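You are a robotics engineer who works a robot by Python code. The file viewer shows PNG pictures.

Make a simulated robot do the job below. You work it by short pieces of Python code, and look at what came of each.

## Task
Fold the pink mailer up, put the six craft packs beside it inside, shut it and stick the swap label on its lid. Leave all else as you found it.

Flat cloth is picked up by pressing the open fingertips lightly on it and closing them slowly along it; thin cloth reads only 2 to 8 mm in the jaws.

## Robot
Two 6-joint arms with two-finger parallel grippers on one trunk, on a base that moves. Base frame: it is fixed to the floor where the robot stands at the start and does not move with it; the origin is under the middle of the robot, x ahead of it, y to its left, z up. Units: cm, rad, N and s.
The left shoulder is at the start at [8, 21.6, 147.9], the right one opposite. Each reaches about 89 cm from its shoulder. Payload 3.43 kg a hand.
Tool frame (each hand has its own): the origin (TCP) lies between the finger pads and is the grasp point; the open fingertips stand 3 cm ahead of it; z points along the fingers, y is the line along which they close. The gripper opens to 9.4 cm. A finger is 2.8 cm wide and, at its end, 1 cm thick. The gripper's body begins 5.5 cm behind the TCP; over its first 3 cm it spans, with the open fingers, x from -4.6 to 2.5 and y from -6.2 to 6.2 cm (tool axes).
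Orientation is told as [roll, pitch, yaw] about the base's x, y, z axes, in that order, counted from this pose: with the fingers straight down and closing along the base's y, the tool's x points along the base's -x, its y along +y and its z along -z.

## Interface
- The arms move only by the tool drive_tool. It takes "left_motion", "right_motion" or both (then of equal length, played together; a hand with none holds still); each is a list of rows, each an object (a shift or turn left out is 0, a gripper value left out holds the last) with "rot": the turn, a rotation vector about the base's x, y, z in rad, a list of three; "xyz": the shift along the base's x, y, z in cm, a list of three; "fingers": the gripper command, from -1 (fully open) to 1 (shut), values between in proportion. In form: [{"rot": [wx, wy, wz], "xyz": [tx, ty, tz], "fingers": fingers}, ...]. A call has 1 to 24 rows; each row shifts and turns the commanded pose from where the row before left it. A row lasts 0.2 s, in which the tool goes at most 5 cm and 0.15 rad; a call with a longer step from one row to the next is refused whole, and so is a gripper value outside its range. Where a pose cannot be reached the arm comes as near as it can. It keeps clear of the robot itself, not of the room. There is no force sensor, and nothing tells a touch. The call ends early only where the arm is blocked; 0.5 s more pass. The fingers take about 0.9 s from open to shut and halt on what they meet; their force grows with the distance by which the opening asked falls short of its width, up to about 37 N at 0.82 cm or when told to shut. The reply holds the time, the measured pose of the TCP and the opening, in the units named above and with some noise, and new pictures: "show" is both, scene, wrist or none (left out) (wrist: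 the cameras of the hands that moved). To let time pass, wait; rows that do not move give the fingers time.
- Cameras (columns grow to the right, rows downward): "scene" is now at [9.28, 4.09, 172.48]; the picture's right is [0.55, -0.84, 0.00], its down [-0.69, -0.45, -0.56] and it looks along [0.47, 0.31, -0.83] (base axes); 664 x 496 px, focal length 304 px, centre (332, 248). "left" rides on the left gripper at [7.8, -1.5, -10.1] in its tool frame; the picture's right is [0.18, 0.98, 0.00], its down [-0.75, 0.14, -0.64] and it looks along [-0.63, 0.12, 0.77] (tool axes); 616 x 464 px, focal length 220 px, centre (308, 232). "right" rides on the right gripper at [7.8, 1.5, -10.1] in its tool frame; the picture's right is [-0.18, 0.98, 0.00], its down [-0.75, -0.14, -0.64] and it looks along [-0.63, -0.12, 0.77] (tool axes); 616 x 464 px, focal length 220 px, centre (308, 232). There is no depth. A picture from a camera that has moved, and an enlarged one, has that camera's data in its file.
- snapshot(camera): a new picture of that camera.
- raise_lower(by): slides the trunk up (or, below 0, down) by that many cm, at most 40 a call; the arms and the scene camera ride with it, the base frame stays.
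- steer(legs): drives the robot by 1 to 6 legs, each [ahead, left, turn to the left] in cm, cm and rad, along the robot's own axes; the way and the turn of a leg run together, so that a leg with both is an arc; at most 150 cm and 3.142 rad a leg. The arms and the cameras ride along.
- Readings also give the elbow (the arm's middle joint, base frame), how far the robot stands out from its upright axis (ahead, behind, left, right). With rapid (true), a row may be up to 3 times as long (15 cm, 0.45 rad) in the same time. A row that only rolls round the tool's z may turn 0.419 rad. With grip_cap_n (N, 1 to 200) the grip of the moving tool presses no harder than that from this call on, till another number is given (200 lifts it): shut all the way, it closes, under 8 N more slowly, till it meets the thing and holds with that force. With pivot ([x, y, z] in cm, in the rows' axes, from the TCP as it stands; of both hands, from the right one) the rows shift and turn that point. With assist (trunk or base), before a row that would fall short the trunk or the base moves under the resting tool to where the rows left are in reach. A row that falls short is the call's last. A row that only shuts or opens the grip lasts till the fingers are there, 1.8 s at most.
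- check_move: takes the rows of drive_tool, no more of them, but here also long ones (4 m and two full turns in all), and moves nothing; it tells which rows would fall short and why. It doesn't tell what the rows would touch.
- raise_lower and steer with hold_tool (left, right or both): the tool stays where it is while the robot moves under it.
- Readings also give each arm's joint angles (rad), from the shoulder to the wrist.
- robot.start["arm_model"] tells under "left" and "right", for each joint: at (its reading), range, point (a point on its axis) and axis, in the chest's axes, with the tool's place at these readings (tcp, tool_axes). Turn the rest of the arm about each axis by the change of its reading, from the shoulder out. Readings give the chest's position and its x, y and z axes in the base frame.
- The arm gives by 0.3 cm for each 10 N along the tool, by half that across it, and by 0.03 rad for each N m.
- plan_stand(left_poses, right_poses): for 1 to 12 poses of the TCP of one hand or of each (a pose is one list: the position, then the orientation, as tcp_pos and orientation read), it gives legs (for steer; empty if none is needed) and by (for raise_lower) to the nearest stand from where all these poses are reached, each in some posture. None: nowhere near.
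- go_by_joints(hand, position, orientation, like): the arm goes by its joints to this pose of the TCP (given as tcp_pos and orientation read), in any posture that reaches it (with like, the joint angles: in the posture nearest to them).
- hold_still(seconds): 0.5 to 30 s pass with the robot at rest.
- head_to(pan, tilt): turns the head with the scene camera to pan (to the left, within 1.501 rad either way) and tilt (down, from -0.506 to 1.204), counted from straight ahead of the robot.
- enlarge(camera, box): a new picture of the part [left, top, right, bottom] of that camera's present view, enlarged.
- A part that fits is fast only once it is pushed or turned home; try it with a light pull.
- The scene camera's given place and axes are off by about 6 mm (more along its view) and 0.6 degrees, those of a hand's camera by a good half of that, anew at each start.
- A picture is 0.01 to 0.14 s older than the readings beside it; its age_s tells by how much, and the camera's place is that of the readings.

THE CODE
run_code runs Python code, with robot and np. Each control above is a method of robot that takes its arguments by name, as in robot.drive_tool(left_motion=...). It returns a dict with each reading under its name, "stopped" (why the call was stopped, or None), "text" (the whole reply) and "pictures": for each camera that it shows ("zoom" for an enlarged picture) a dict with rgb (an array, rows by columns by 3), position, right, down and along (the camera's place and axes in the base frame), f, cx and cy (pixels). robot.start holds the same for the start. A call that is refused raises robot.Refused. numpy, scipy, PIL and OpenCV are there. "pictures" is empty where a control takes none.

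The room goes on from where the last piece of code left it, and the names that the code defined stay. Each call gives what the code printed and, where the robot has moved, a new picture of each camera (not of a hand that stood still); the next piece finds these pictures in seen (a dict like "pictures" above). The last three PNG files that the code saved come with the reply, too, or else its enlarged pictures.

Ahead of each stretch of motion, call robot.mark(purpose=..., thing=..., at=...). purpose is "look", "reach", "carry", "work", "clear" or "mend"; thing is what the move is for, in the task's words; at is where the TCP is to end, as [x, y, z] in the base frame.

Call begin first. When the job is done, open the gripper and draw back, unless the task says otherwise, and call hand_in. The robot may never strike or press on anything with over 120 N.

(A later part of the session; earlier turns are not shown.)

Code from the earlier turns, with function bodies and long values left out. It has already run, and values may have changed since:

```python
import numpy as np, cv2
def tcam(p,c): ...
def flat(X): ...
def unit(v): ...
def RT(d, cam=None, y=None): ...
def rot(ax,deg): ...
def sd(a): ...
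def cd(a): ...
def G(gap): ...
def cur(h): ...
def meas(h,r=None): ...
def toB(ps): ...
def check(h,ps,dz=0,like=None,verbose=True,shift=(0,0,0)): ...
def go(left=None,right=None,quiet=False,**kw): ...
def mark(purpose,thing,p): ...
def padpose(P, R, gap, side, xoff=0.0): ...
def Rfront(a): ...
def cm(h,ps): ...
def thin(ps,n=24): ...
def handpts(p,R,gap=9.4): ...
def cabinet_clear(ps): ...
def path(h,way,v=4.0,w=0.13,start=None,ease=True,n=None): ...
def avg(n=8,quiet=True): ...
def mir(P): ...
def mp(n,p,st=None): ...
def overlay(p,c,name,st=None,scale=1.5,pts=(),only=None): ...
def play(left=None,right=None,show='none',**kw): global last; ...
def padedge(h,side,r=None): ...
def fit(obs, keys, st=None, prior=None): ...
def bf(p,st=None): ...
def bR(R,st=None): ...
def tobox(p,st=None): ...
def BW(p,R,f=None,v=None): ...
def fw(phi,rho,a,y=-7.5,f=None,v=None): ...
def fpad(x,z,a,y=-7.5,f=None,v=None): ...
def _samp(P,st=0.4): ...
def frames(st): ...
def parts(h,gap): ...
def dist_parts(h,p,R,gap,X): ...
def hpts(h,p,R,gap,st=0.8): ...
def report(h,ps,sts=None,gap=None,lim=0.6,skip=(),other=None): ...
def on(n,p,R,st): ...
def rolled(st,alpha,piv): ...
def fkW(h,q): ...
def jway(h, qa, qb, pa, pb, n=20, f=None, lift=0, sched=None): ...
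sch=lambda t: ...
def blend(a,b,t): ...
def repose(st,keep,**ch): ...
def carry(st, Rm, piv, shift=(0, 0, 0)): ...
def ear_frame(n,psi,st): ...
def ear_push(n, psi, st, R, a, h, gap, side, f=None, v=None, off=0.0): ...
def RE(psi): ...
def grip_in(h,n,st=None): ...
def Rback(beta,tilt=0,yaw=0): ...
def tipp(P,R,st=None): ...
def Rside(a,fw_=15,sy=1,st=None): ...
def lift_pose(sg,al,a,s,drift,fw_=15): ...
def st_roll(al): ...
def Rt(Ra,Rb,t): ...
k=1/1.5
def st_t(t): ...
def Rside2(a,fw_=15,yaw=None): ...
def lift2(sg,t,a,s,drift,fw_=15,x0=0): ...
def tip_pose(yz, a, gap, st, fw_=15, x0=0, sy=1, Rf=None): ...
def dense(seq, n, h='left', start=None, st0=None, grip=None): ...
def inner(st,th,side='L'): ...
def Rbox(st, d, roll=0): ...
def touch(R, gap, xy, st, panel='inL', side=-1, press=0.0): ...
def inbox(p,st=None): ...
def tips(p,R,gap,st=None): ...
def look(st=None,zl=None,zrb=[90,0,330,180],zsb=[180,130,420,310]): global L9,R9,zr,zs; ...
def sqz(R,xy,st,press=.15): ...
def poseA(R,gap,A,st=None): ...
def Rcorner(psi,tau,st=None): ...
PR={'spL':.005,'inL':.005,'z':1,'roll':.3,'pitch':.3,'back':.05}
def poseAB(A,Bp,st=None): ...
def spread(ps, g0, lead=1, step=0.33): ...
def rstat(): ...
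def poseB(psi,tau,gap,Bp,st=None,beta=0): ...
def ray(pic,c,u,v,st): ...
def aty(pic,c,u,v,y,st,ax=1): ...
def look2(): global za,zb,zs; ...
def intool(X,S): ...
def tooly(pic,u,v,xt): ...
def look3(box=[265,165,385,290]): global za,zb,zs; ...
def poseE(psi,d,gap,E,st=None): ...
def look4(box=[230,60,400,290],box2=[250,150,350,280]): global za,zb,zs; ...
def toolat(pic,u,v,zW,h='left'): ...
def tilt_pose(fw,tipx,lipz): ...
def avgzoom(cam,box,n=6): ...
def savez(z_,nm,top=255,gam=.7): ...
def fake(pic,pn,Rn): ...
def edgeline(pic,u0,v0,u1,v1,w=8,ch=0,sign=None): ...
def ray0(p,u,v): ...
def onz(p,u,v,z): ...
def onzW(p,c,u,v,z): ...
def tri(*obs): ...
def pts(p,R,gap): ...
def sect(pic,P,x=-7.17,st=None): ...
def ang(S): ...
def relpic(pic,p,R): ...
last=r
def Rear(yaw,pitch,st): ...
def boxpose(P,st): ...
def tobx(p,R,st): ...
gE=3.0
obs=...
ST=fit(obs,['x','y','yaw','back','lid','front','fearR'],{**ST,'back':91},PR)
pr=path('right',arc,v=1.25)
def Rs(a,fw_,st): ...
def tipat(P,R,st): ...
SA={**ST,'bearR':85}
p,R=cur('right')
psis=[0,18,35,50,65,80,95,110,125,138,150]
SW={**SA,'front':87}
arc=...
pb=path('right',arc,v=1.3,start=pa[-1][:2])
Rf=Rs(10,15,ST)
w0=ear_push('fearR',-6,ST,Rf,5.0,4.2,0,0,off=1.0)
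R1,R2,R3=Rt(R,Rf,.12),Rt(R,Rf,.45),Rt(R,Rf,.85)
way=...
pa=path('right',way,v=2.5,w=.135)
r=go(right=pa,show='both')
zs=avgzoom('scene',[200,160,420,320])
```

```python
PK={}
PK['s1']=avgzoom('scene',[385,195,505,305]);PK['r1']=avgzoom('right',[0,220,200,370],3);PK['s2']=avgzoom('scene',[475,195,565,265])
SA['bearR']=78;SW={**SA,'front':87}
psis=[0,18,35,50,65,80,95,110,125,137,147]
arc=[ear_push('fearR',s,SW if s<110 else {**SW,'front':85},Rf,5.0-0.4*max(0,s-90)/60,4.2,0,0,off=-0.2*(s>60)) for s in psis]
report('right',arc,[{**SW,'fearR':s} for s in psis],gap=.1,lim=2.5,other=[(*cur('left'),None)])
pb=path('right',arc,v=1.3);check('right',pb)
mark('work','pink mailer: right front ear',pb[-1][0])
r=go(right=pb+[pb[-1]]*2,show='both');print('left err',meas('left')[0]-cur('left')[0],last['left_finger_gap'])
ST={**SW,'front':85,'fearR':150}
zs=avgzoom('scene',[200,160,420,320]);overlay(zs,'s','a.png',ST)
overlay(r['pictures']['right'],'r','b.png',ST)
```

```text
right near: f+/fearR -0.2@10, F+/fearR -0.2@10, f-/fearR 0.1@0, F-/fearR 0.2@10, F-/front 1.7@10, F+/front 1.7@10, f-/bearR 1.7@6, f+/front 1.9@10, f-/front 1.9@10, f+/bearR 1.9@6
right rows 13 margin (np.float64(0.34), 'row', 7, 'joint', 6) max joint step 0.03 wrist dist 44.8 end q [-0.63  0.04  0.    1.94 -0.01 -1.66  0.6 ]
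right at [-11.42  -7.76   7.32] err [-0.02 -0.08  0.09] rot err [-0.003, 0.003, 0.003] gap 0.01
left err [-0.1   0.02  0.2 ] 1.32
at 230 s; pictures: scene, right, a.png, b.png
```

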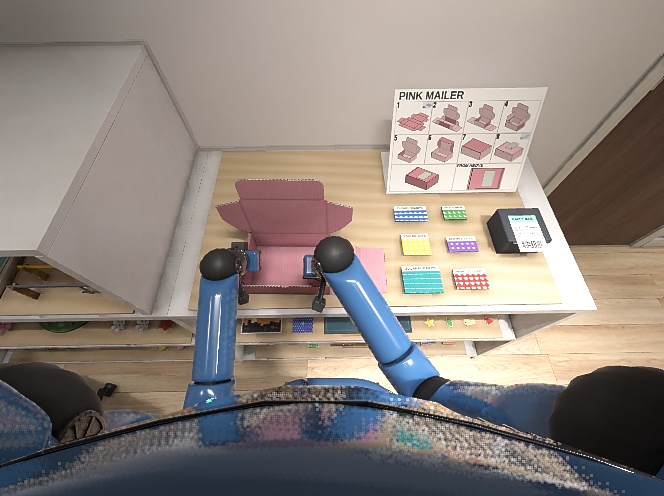

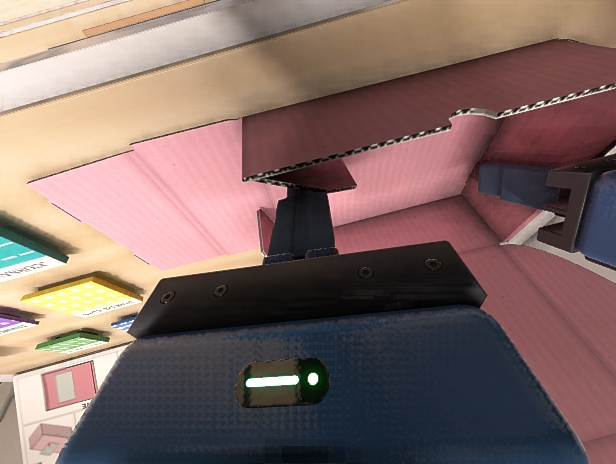

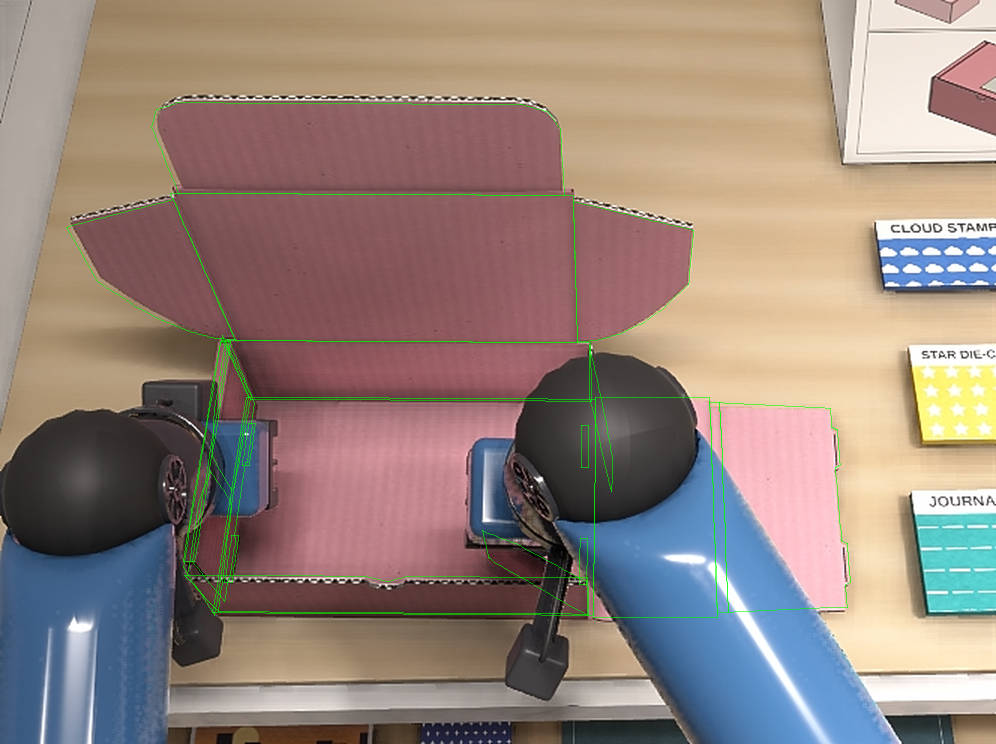

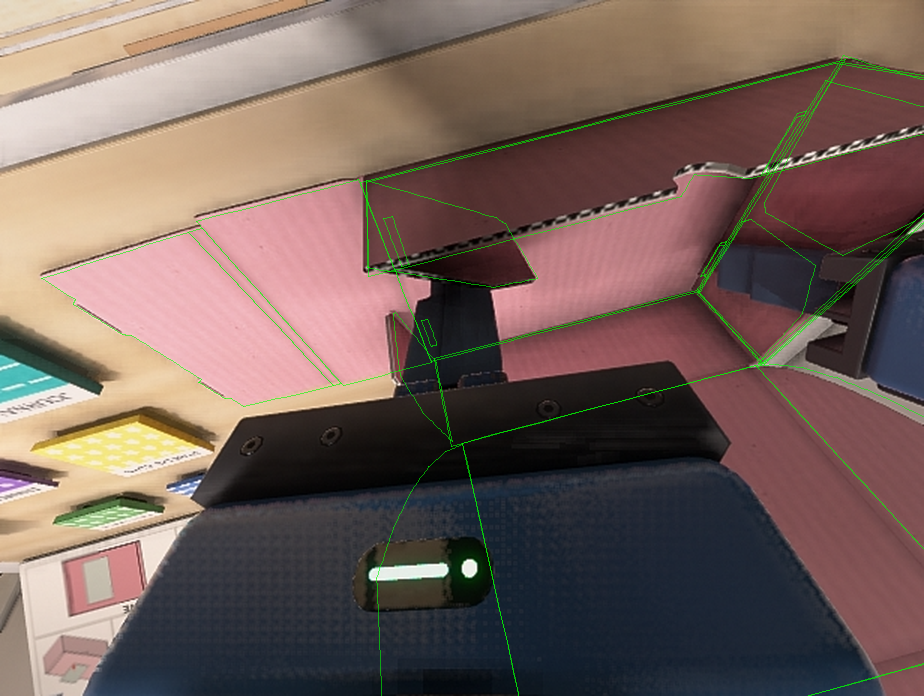

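```python
PK['r2']=avgzoom('right',[0,215,170,365],3)
SF={**ST,'fearR':78,'bearR':78,'front':85,'back':90.5,'lid':-0.8}
HL=tobx(*cur('left'),SF)
def stR(al):
    s=rolled(SF,-al,11.4);s['z']+=SF['z']+0.12*min(1,al/3);return s
RWs=lambda a,fw_=15: Rs(a,fw_,SF)
def liftR(sg,al,a,s,drift,fw_=15,x0=0):
    st={**stR(al),'outR':sg};F=frames(st)['inR'];E=F[0]@np.array([x0,-26.48,-.2])+F[1];R=RWs(a,fw_)
    tip=E-1.55*R[:,1]+s*R[:,2]+drift*F[0][:,1]
    return (tip-3*R[:,2],R,None),st
AL=10
(q0,Rq,_),s0=liftR(0,AL,35,4.3,0)
q0c=q0-Rq[:,1]*0.9
qab=q0c-Rq[:,2]*5.6
p,R=cur('right');print(inbox(p+3*R[:,2],SF),q0+3*Rq[:,2],qab+3*Rq[:,2],mp('inR',[0,-26.48],s0))
Ra_=Rt(R,Rq,.15);Rb_=Rt(R,Rq,.5)
seq=[((tipat([-2.9,-11.0,4.5],R,SF),R,None),SF),((tipat([-2.6,-15.5,6.6],Ra_,SF),Ra_,None),stR(1.5)),((tipat([-1.8,-23,9.3],Rb_,SF),Rb_,None),stR(6)),((qab,Rq,None),stR(AL)),((q0c,Rq,None),stR(AL))]
pr,sts=dense(seq,[2,2,3,2,3],h='right',st0=SF)
pl=[(*boxpose(HL,s),None) for s in sts]
report('right',pr[3:],sts[3:],gap=.1,lim=2.0);report('left',pl,sts,lim=0.1,skip=('inL','outL','spL','fearL','bearL'));check('right',pr);check('left',pl);print(cm('right',pr),cm('left',pl))
print(np.array([x[0] for x in pr]))
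```

```text
[-3.84 -8.12  4.43] [ -6.05 -23.88   2.19] [ -7.2  -27.8    6.12] [ -7.22 -25.01   6.64]
right near: F+/inR 0.7@8, f-/board 0.9@8, f+/inR 1.3@6, f+/board 1.6@8, f-/top 1.6@8, f-/inR 1.6@4
left near: nothing
right rows 12 margin (np.float64(0.2), 'row', 6, 'joint', 6) max joint step 0.16 wrist dist 48.7 end q [ 0.16 -0.    0.    1.78  0.64 -1.62 -0.16]
left rows 12 margin (np.float64(0.57), 'row', 2, 'joint', 4) max joint step 0.04 wrist dist 43.7 end q [ 0.16 -0.16  0.    1.98  0.24 -1.29 -0.11]
every row is in reach every row is in reach
[[-10.97  -9.12   7.27]
 [-10.53 -10.58   7.3 ]
 [-10.43 -12.93   8.33]
 [-10.33 -15.27   9.36]
 [-10.12 -17.93  10.22]
 [ -9.91 -20.58  11.07]
 [ -9.69 -23.23  11.93]
 [ -8.79 -26.37  10.21]
 [ -7.88 -29.5    8.49]
 [ -7.46 -28.44   7.02]
 [ -7.04 -27.38   5.54]
 [ -6.61 -26.32   4.06]]
at 230 s; pictures: scene, 756_zoom.png, 757_zoom.png, 758_zoom.png
```

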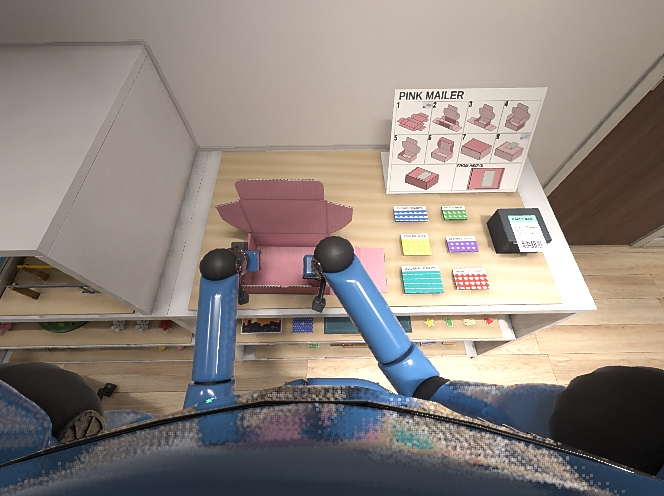

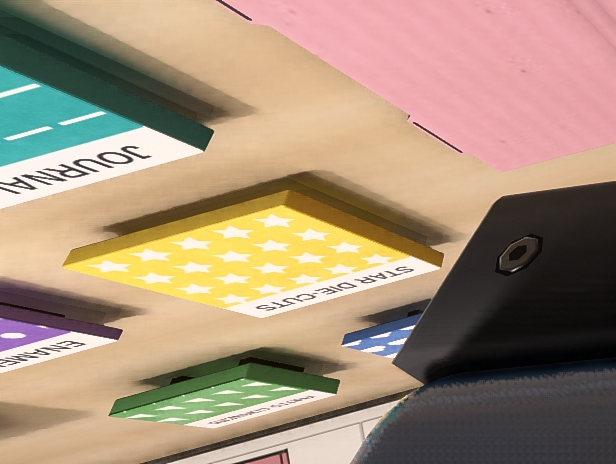

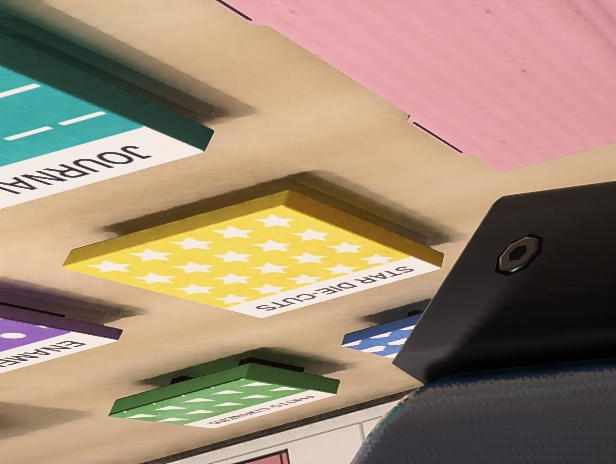

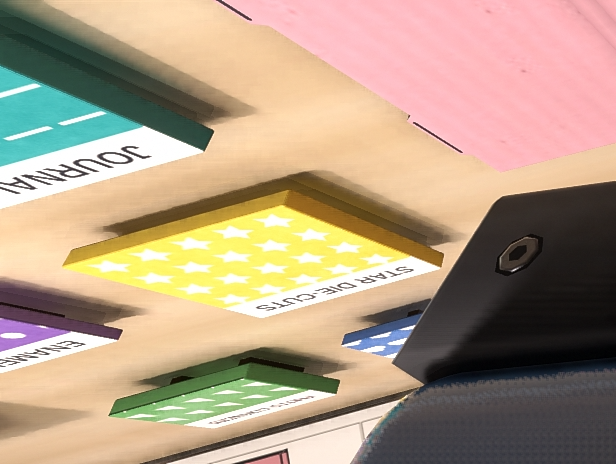

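```python
mark('reach','pink mailer: right side wall',pr[-1][0])
r=go(left=pl,right=pr,show='both');ST=sts[-1]
zs=avgzoom('scene',[200,160,420,320]);overlay(zs,'s','a.png',ST)
overlay(r['pictures']['right'],'r','b.png',ST);PK['r3']=r['pictures']['right']
```

```text
left at [-5.13 12.35  4.78] err [-0.23 -0.08  0.3 ] rot err [0.008, -0.008, 0.005] gap 1.32
right at [ -6.61 -26.43   4.16] err [ 0.01 -0.11  0.1 ] rot err [-0.005, -0.006, 0.006] gap 0.01
at 233 s; pictures: scene, right, left, a.png, b.png
```

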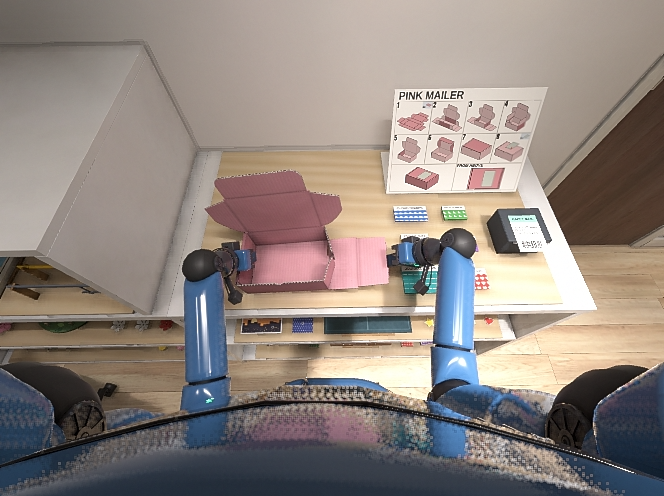

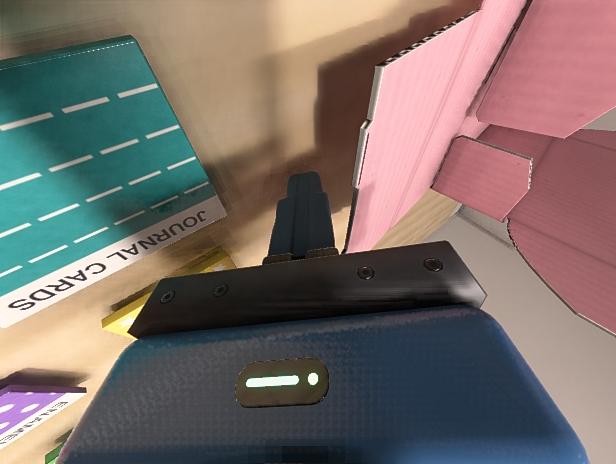

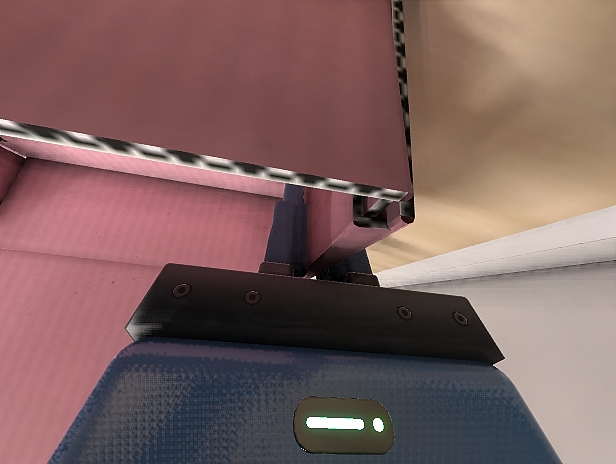

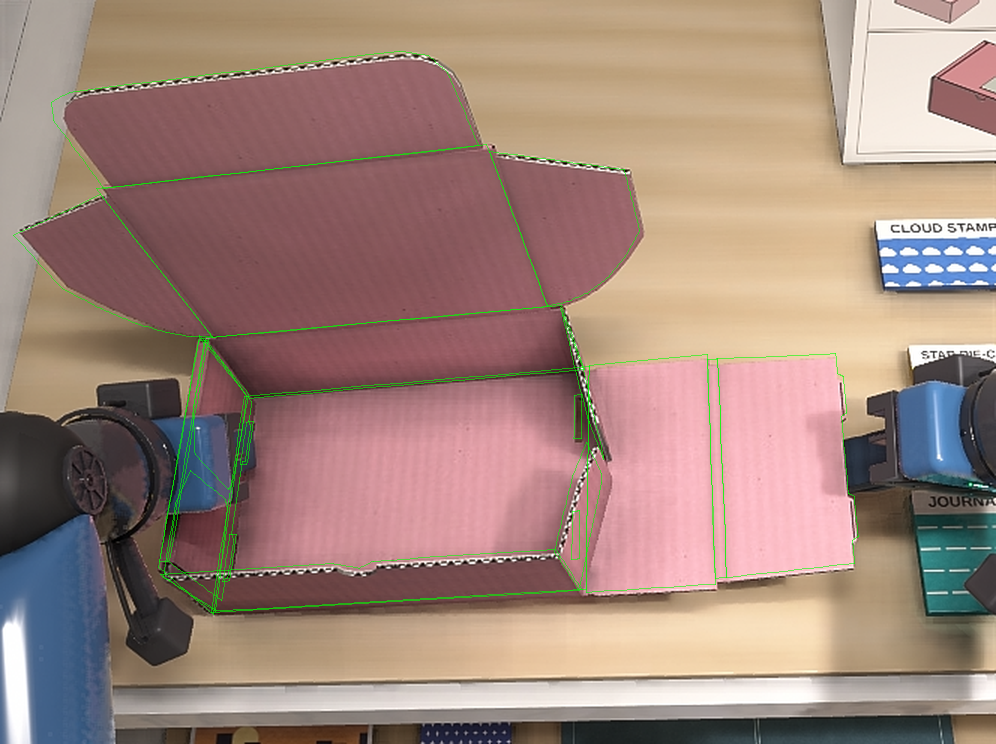

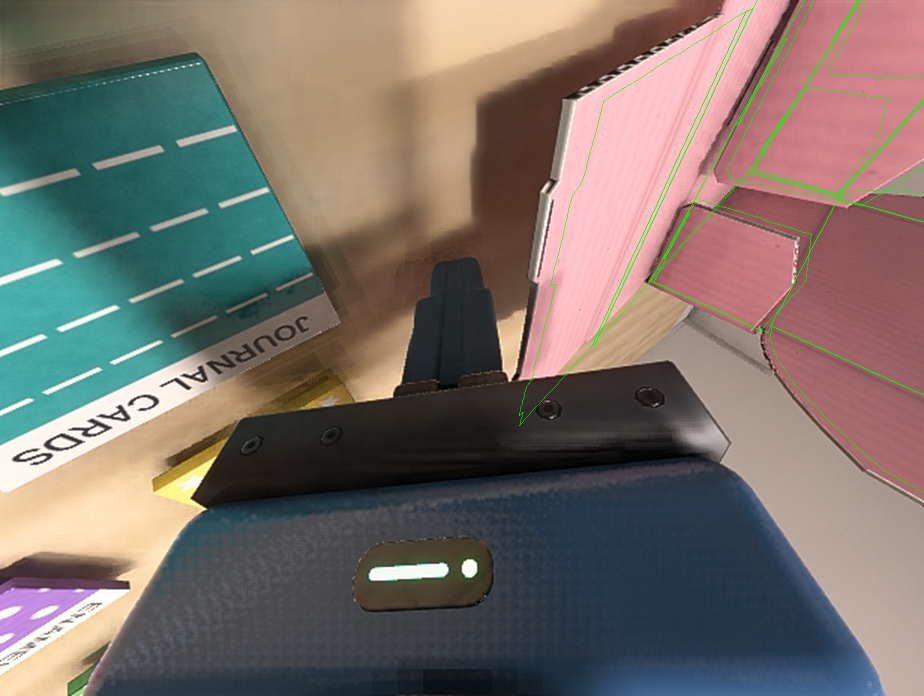

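```python
R9=r['pictures']['right']
obs=[(zs,'s','wingR',(26.2,-16.6),629*k,172*k),(zs,'s','lid',(29.15,-10.28),494*k,147*k),(zs,'s','lid',(29.15,10.28),103*k,189*k),(zs,'s','wingL',(26.2,16.6),21*k,231*k),
(zs,'s','inR',(-6.8,-26.48),853*k,570*k),(zs,'s','inR',(6.8,-26.48),836*k,357*k),(zs,'s','outR',(-7.53,-18.73),716*k,589*k),(zs,'s','front',(-14.68,-11.07),559*k,556*k),(zs,'s','front',(-14.68,1.12),341*k,570*k),(zs,'s','front',(-7.4,-11.07,-.25),586*k,596*k),(zs,'s','fearR',(-12.9,-18),596*k,448*k),(zs,'s','fearR',(-8.1,-18,-.25),612*k,476*k),(zs,'s','bearR',(8.1,-18),610*k,460*k),(zs,'s','back',(14.83,-11.07),564*k,307*k),
(R9,'r','inR',(-6.8,-26.48),576*k,99*k),(R9,'r','inR',(-2.5,-26.48),540*k,285*k),(R9,'r','bearR',(8.1,-18),694*k,204*k),(R9,'r','bearR',(12.9,-18),794*k,238*k),(R9,'r','fearR',(-8.1,-18),722*k,180*k),(R9,'r','fearR',(-12.9,-18),848*k,207*k)]
S=fit(obs,['x','y','z','yaw','roll','pitch','back','lid','front','fearR','bearR','outR'],ST,{'z':.3,'lid':.02})
overlay(zs,'s','a.png',S);overlay(R9,'r','b.png',S)
z3=avgzoom('scene',[320,245,350,295]);savez(z3,'c.png',gam=1)
```

```text
{'x': -6.46, 'y': 0.94, 'z': 1.66, 'yaw': -1.46, 'roll': -9.51, 'pitch': -0.4, 'back': 89.49, 'lid': -0.34, 'front': 84.1, 'fearR': 75.39, 'bearR': 75.81, 'outR': 0.76} res cm [0.07, 0.0, 0.01, -0.02, 0.06, -0.08, -0.02, 0.13, 0.13, -0.23, 0.05, -0.02, 0.05, -0.15, 0.02, -0.08, -0.18, -0.14, -0.12, -0.04, -0.05, -0.05, 0.06, 0.07, -0.0, -0.04, 0.04, -0.02, -0.03, 0.03, -0.01, -0.18, -0.14, -0.05, 0.15, 0.04, -0.14, -0.01, 0.08, -0.26]
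at 233 s; pictures: a.png, b.png, c.png
```

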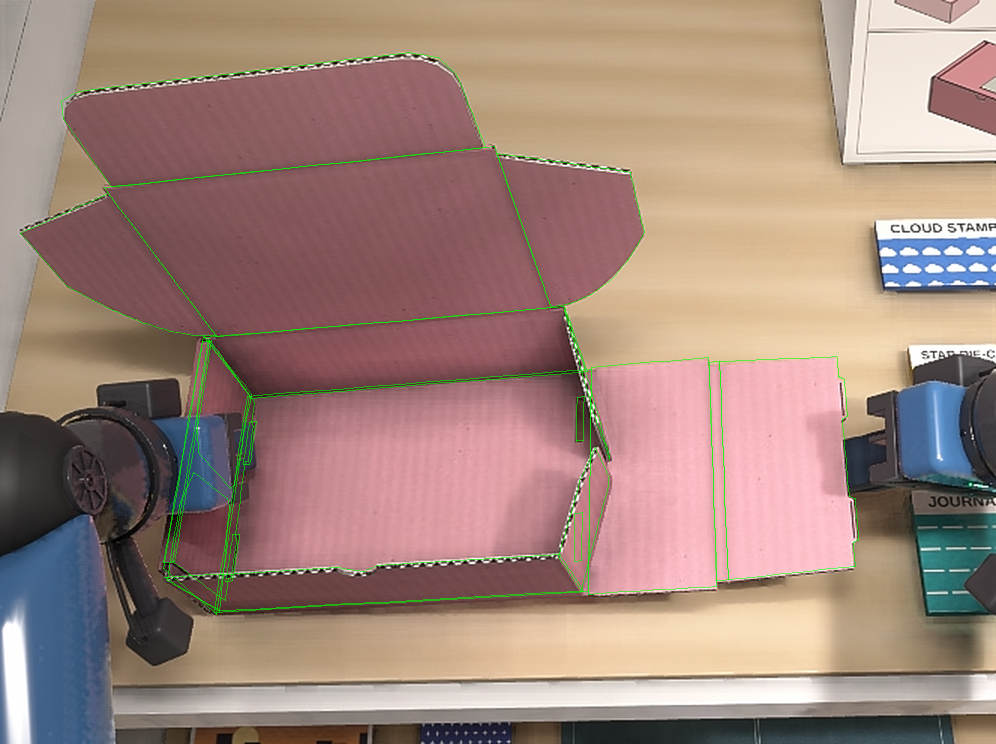

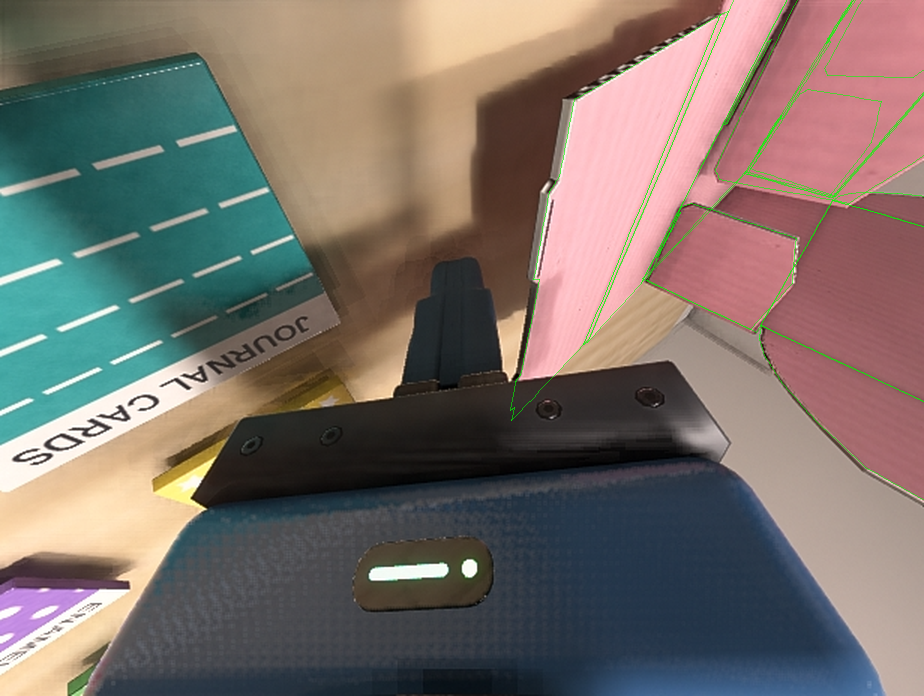

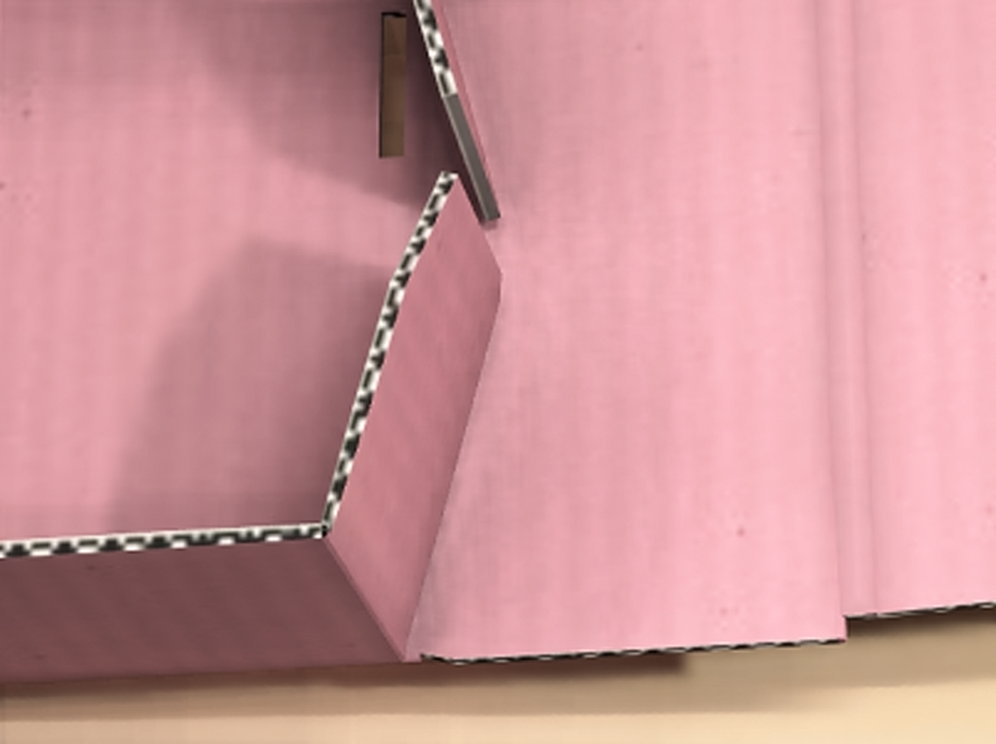

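```python
SF.update(front=84.5,back=89.5,lid=-0.4,fearR=75.5,bearR=75.5,y=0.9)
HL=tobx(*cur('left'),stR(AL))
seq=[liftR(*s) for s in [(2,AL,35,4.3,0.15),(14,6.5,35,4.3,.35),(27,3,34,4.3,.5,16),(40,0.5,32,4.3,.6,17),(52,0,29,4.3,.6,18)]]
pr,sts=dense(seq,[1,2,2,2,2],h='right',st0=stR(AL))
pl=[(*boxpose(HL,s),None) for s in sts]
report('right',pr,sts,gap=.1,lim=2.0,skip=('inR',));check('right',pr);check('left',pl)
print(np.array([inbox(x[0]+3*x[1][:,2]+x[1][:,1],s) for x,s in zip(pr,sts)]))
mark('work','pink mailer: right side wall',pr[-1][0])
r=go(left=pl,right=pr,show='both');ST=sts[-1]
zs=avgzoom('scene',[200,160,420,320]);overlay(zs,'s','a.png',ST)
R9=r['pictures']['right'];overlay(R9,'r','b.png',ST)
z1=avgzoom('left',[330,165,440,250],3);savez(z1,'c.png',top=170)
```

```text
right near: f-/board 1.9@0
right rows 9 margin (np.float64(0.37), 'row', 2, 'joint', 6) max joint step 0.05 wrist dist 47.8 end q [-0.07 -0.01  0.    1.99  0.48 -1.62  0.1 ]
left rows 9 margin (np.float64(0.57), 'row', 3, 'joint', 4) max joint step 0.04 wrist dist 43.7 end q [ 0.03 -0.17  0.    1.99  0.02 -1.27 -0.03]
[[  0.99 -23.7   -2.98]
 [  0.99 -23.53  -1.52]
 [  0.99 -23.29  -0.08]
 [  1.03 -22.83   1.4 ]
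 [  1.07 -22.29   2.84]
 [  1.11 -21.52   4.14]
 [  1.15 -20.7    5.41]
 [  1.2  -19.74   6.44]
 [  1.24 -18.77   7.46]]
left at [-5.05 11.64  4.56] err [-0.12  0.02  0.24] rot err [-0.003, -0.004, 0.001] gap 1.32
right at [ -6.58 -19.98   9.46] err [-0.06  0.22  0.02] rot err [-0.005, -0.001, 0.002] gap 0.01
at 235 s; pictures: scene, right, left, a.png, b.png, c.png
```

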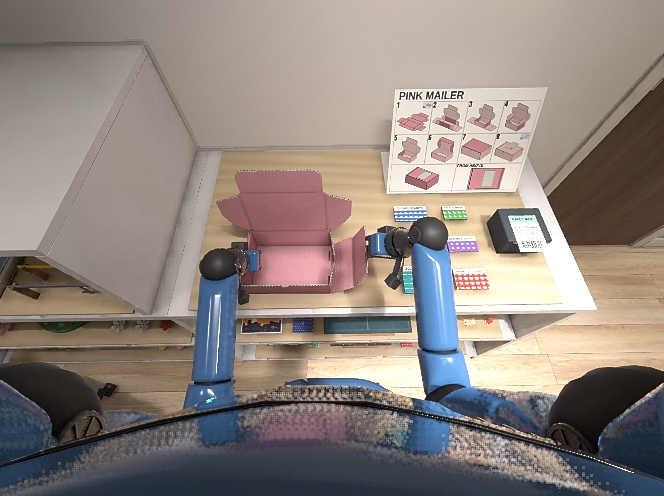

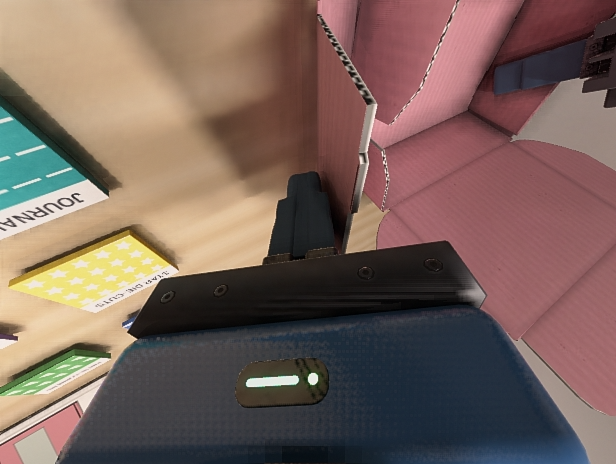

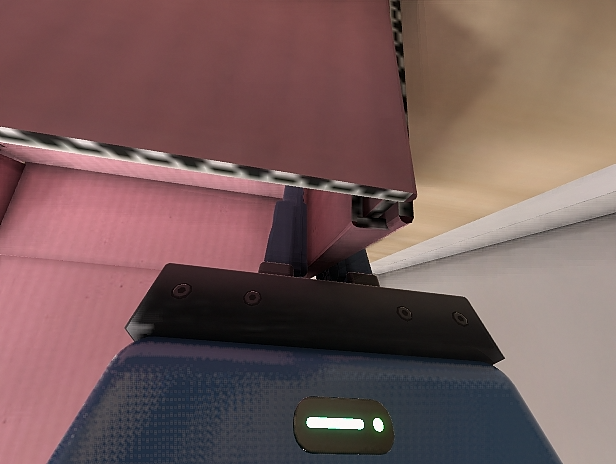

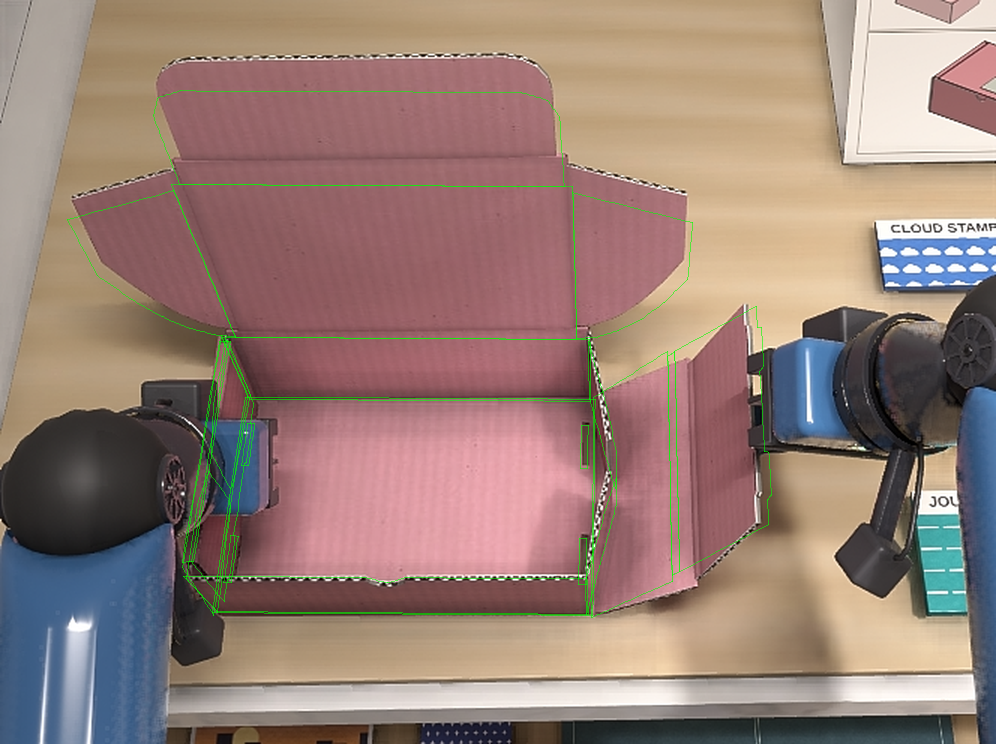

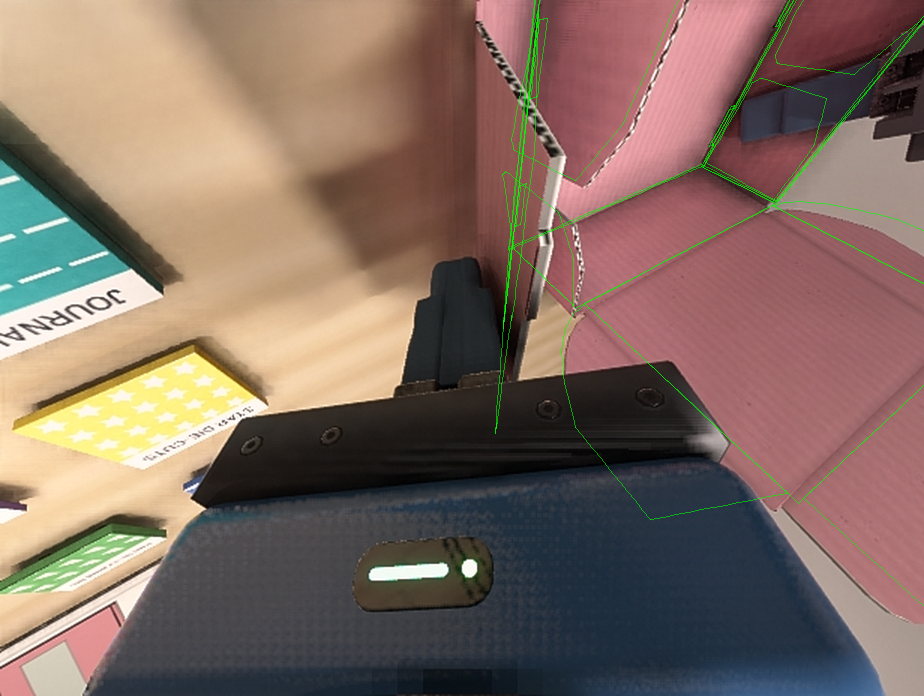

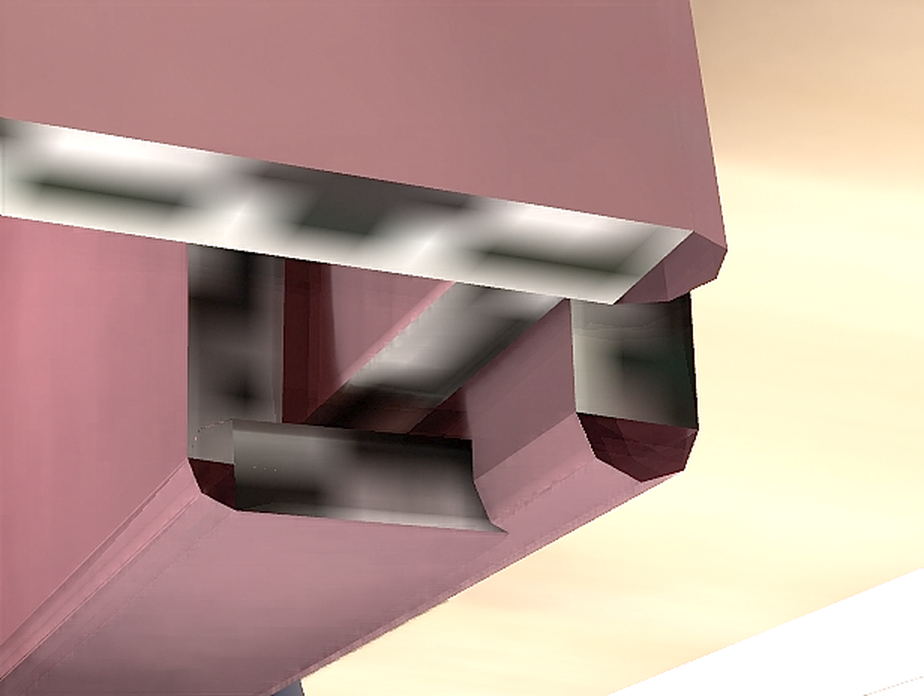

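```python
obs=[(zs,'s','wingR',(26.2,-16.6),687*k,193*k),(zs,'s','lid',(29.15,-10.28),567*k,157*k),(zs,'s','lid',(29.15,10.28),174*k,160*k),(zs,'s','wingL',(26.2,16.6),72*k,199*k),
(zs,'s','inR',(6.8,-26.48),744*k,306*k),(zs,'s','outR',(-7.53,-18.73),696*k,586*k),(zs,'s','spR',(-7.17,-19.38),698*k,577*k),(zs,'s','spR',(7.17,-19.38),694*k,357*k),(zs,'s','front',(-14.68,-11.07),587*k,579*k),(zs,'s','front',(-14.68,1.12),368*k,578*k),(zs,'s','front',(-7.4,-11.07,-.25),591*k,615*k),(zs,'s','fearR',(-12.9,-18),607*k,473*k),(zs,'s','back',(14.83,-11.07),588*k,329*k),(zs,'s','base',(5.46,-10.92),588*k,425*k),(zs,'s','base',(2.41,-10.92),588*k,466*k),
(R9,'r','inR',(-6.8,-26.48),565*k,156*k),(R9,'r','inR',(-7.17,-19.38,-.25),475*k,24*k),(R9,'r','inR',(-2.5,-26.48),537*k,320*k),(R9,'r','bearR',(12.9,-18),576*k,222*k),(R9,'r','fearR',(-12.9,-18),590*k,186*k)]
S=fit(obs,['x','y','yaw','back','lid','front','fearR','bearR','outR','spR','inR'],{**ST,'outR':38,'spR':20,'inR':20},{'lid':.02,'spR':.005,'inR':.005})
overlay(zs,'s','a.png',S);overlay(R9,'r','b.png',S)
p,R=meas('right');tp=p+3*R[:,2]+R[:,1];F=frames(S)['inR'];print(inbox(tp,S),(tp-F[1])@F[0])
```

```text
{'x': -6.58, 'y': 0.88, 'yaw': -0.66, 'back': 84.47, 'lid': -0.45, 'front': 83.74, 'fearR': 81.38, 'bearR': 82.29, 'outR': 39.9, 'spR': 16.43, 'inR': 12.93} res cm [0.16, 0.15, 0.22, -0.03, 0.07, -0.08, -0.04, 0.0, -0.19, -0.19, -0.15, -0.08, 0.1, -0.1, -0.24, 0.05, 0.12, -0.05, -0.07, 0.08, -0.05, 0.06, -0.1, 0.02, 0.04, -0.03, -0.05, -0.09, -0.04, -0.0, -0.08, -0.01, -0.05, 0.05, -0.17, -0.28, 0.0, 0.0, -0.17, -0.24]
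[  0.93 -18.55   7.46] [  0.93 -21.94  -0.39]
at 235 s; pictures: a.png, b.png
```

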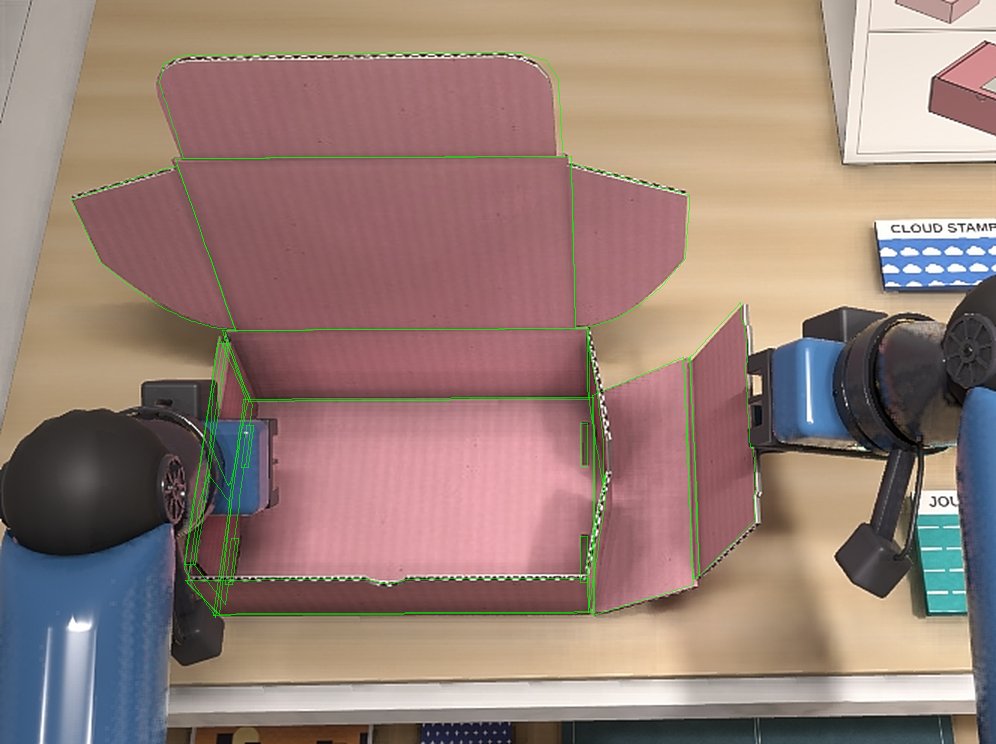

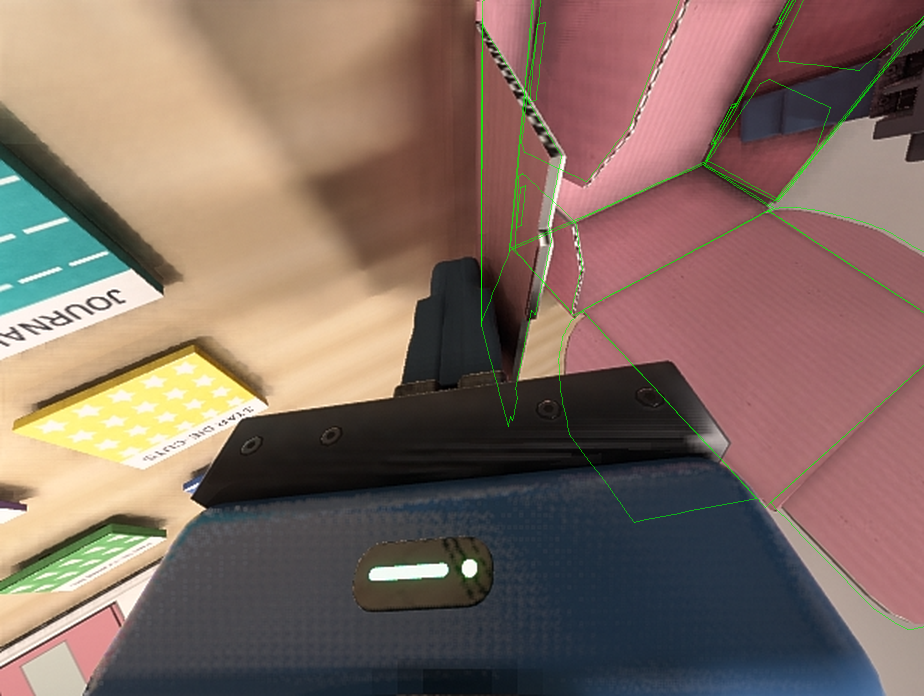

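```python
ST={**S,'yaw':-1.1,'x':-6.58,'y':0.88}
SU={**ST,'outR':90,'fearR':90,'bearR':90}
def ipush(st,R,gap,rho,x0=1.0,press=0.0):
    F=frames(st)['inR'];n=-F[0][:,2];c=F[0]@np.array([x0,-19.38-rho,-.22])+F[1]
    s=abs(n@R[:,0])*1.35+abs(n@R[:,1])*0.45
    return (c+n*(s-press)-R@np.array([0,gap/2+.5,3]),R,G(gap))
def Bclear(p,R,gap,st,top=7.4):
    P=[(x,-gap/2,z) for x in(-1.35,1.35) for z in np.linspace(3,.45,12)]+[(x,-gap/2+.23,z) for x in(-1.35,1.35) for z in np.linspace(.4,-5.5,40)]
    Q=inbox(np.array(P)@R.T+p,st);Q=Q[Q[:,2]<top]
    return -11.5-Q[:,1].max() if len(Q) else None
def solveg(st,R,rho,eps=.1,x0=1.0):
    for g in np.arange(9.4,0.9,-.02):
        q=ipush(st,R,g,rho,x0);c=Bclear(q[0],R,g,st)
        if c is not None and c<eps: return g
def inn(st,th): a=min(th*.54,88);return {**st,'spR':a,'inR':th-a}
def tipR(y,z,a,fw_,st,x0=1.1):
    R=Rs(a,fw_,st);return (mp('base',[x0,y,z],st)-R[:,1]-3*R[:,2],R,None)
seq=[(tipR(-16.4,9.45,26,19,ST),{**ST,'outR':53}),(tipR(-14.0,10.6,23,20,ST),{**ST,'outR':68,'fearR':87,'bearR':87}),(tipR(-11.6,11.15,21,21,ST),{**SU,'outR':81}),(tipR(-9.5,11.1,19,22,ST),inn(SU,30))]
for th,a,fw_,gap,rho in[(48,18,24,3.6,3.9),(66,17,26,6.8,4.3),(82,16,28,6.8,4.6)]:
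    st=inn(SU,th);q=ipush(st,Rs(a,fw_,SU),gap,rho);seq.append((q,st));print(th,np.round(tips(q[0],q[1],gap,st),2).tolist(),Bclear(q[0],q[1],gap,st))
pr,sts=dense(seq,[2,2,2,2,2,2,1],h='right',st0=ST)
gaps=[None]*8+[G(2.6),G(5.0),G(6.8),None,None]
pr=[(p,R,f) for (p,R,_),f in zip(pr,gaps)]
report('right',pr,sts,gap=.1,lim=2.0,other=[(*cur('left'),None)]);check('right',pr);print(cm('right',pr))
seqC=[]
for th,a,fw_,rho in[(95,14,30,4.8),(110,10,32,4.9),(125,5,34,5.0),(140,0,36,5.1),(155,-5,38,5.2),(168,-8,39,5.2),(180,-9,39,5.2)]:
    st=inn(SU,th);R=Rs(a,fw_,SU);g=solveg(st,R,rho);q=ipush(st,R,g,rho);seqC.append((q,st))
    print(th,round(g,2),np.round(tips(q[0],R,g,st),2).tolist(),'palm',inbox(q[0]+R@[2.4,0,-5.65],st));report('right',[q],st,lim=1.0)
```

```text
48 [[1.58, -13.02, 9.71], [1.0, -8.65, 11.01]] None
66 [[2.0, -14.8, 8.17], [1.0, -7.34, 10.22]] None
82 [[2.01, -13.95, 7.28], [1.0, -6.45, 9.17]] 1.9689333021423145
right near: f+/inR -0.1@8, F+/inR 0.1@0, f-/inR 0.6@7, F-/inR 1.7@0, f-/spR 1.9@8
right rows 13 margin (np.float64(0.35), 'row', 4, 'joint', 6) max joint step 0.06 wrist dist 42.6 end q [-0.51  0.    0.    2.02  0.03 -1.47  0.44]
every row is in reach
95 5.28 [[1.76, -12.07, 6.87], [1.0, -5.98, 8.19]] palm [ -4.9  -11.12  13.6 ]
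right near: f+/inR 0.2@0, f-/outR 0.2@0, f-/spR 0.2@0, f-/bearR 0.7@0, f-/inR 0.7@0
110 5.34 [[1.58, -12.09, 5.95], [1.0, -5.84, 6.88]] palm [ -5.26 -10.47  12.37]
right near: f+/inR 0.2@0, f-/outR 0.2@0, f-/spR 0.4@0, f-/bearR 0.5@0, F-/outR 0.7@0, F-/spR 0.7@0, f-/inR 1.0@0
125 5.04 [[1.29, -12.08, 5.06], [1.0, -6.07, 5.5]] palm [-5.66 -9.83 11.08]
right near: f+/inR 0.1@0, f-/outR 0.2@0, f-/spR 0.4@0, F-/outR 0.5@0, F-/spR 0.5@0, f-/bearR 0.5@0, f-/fearR 0.7@0, F-/fearR 0.8@0
140 4.62 [[1.0, -12.32, 4.16], [1.0, -6.7, 4.16]] palm [-6.03 -9.51  9.75]
right near: f+/inR 0.1@0, F-/spR 0.5@0, F-/outR 0.5@0, f-/outR 0.5@0, f-/spR 0.5@0, f-/bearR 0.7@0, f-/fearR 0.7@0, F-/fearR 0.7@0
155 4.16 [[0.72, -12.86, 3.36], [1.0, -7.72, 3.0]] palm [-6.33 -9.54  8.49]
right near: f+/inR 0.2@0, F-/outR 0.5@0, F-/spR 0.5@0, F-/fearR 0.8@0, f-/outR 0.8@0
168 3.42 [[0.61, -13.29, 2.84], [1.0, -8.91, 2.37]] palm [-6.45 -9.9   7.75]
right near: f+/inR 0.1@0, rail/inR 0.4@0, rail/spR 0.4@0, rail/outR 0.4@0, F-/spR 0.5@0, F-/outR 0.5@0, rail/fearR 0.7@0, F-/fearR 0.8@0, F+/inR 0.8@0
180 2.38 [[0.67, -13.47, 2.51], [1.0, -10.14, 2.1]] palm [ -6.41 -10.45   7.44]
right near: rail/inR -0.0@0, rail/spR -0.0@0, f+/inR 0.1@0, rail/outR 0.1@0, rail/fearR 0.3@0, f+/bearR 0.4@0, F-/spR 0.5@0, F+/inR 0.5@0, F-/outR 0.5@0, f+/fearR 0.5@0, f+/outR 0.7@0, F-/fearR 0.8@0, F+/fearR 0.8@0, F+/spR 0.9@0, F+/bearR 0.9@0
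at 235 s; pictures: scene
```

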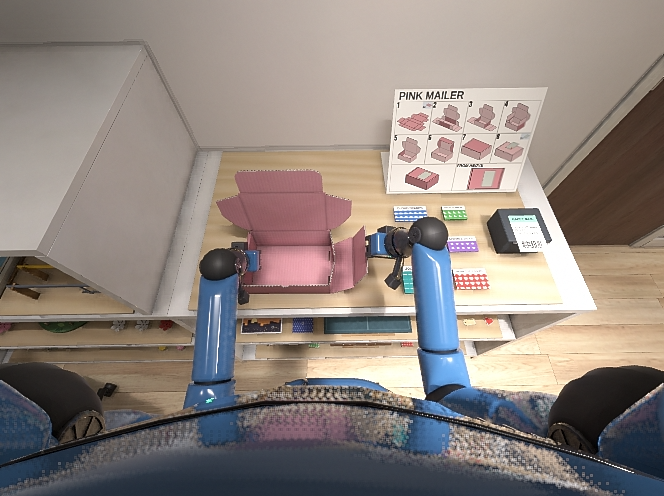

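```python
mark('work','pink mailer: right side wall',pr[-1][0])
r=go(right=pr,show='both');ST=sts[-1];print('left err',meas('left')[0]-cur('left')[0],last['left_finger_gap'])
zs=avgzoom('scene',[200,160,420,320]);overlay(zs,'s','a.png',ST)
R9=r['pictures']['right'];overlay(R9,'r','b.png',ST)
z1=avgzoom('right',[220,80,420,230],3);savez(z1,'c.png',top=200)
```

```text
right at [-6.74 -9.97 10.82] err [-0.1   0.18  0.1 ] rot err [-0.001, -0.001, 0.004] gap 6.74
left err [-0.13  0.01  0.23] 1.32
at 238 s; pictures: scene, right, a.png, b.png, c.png
```

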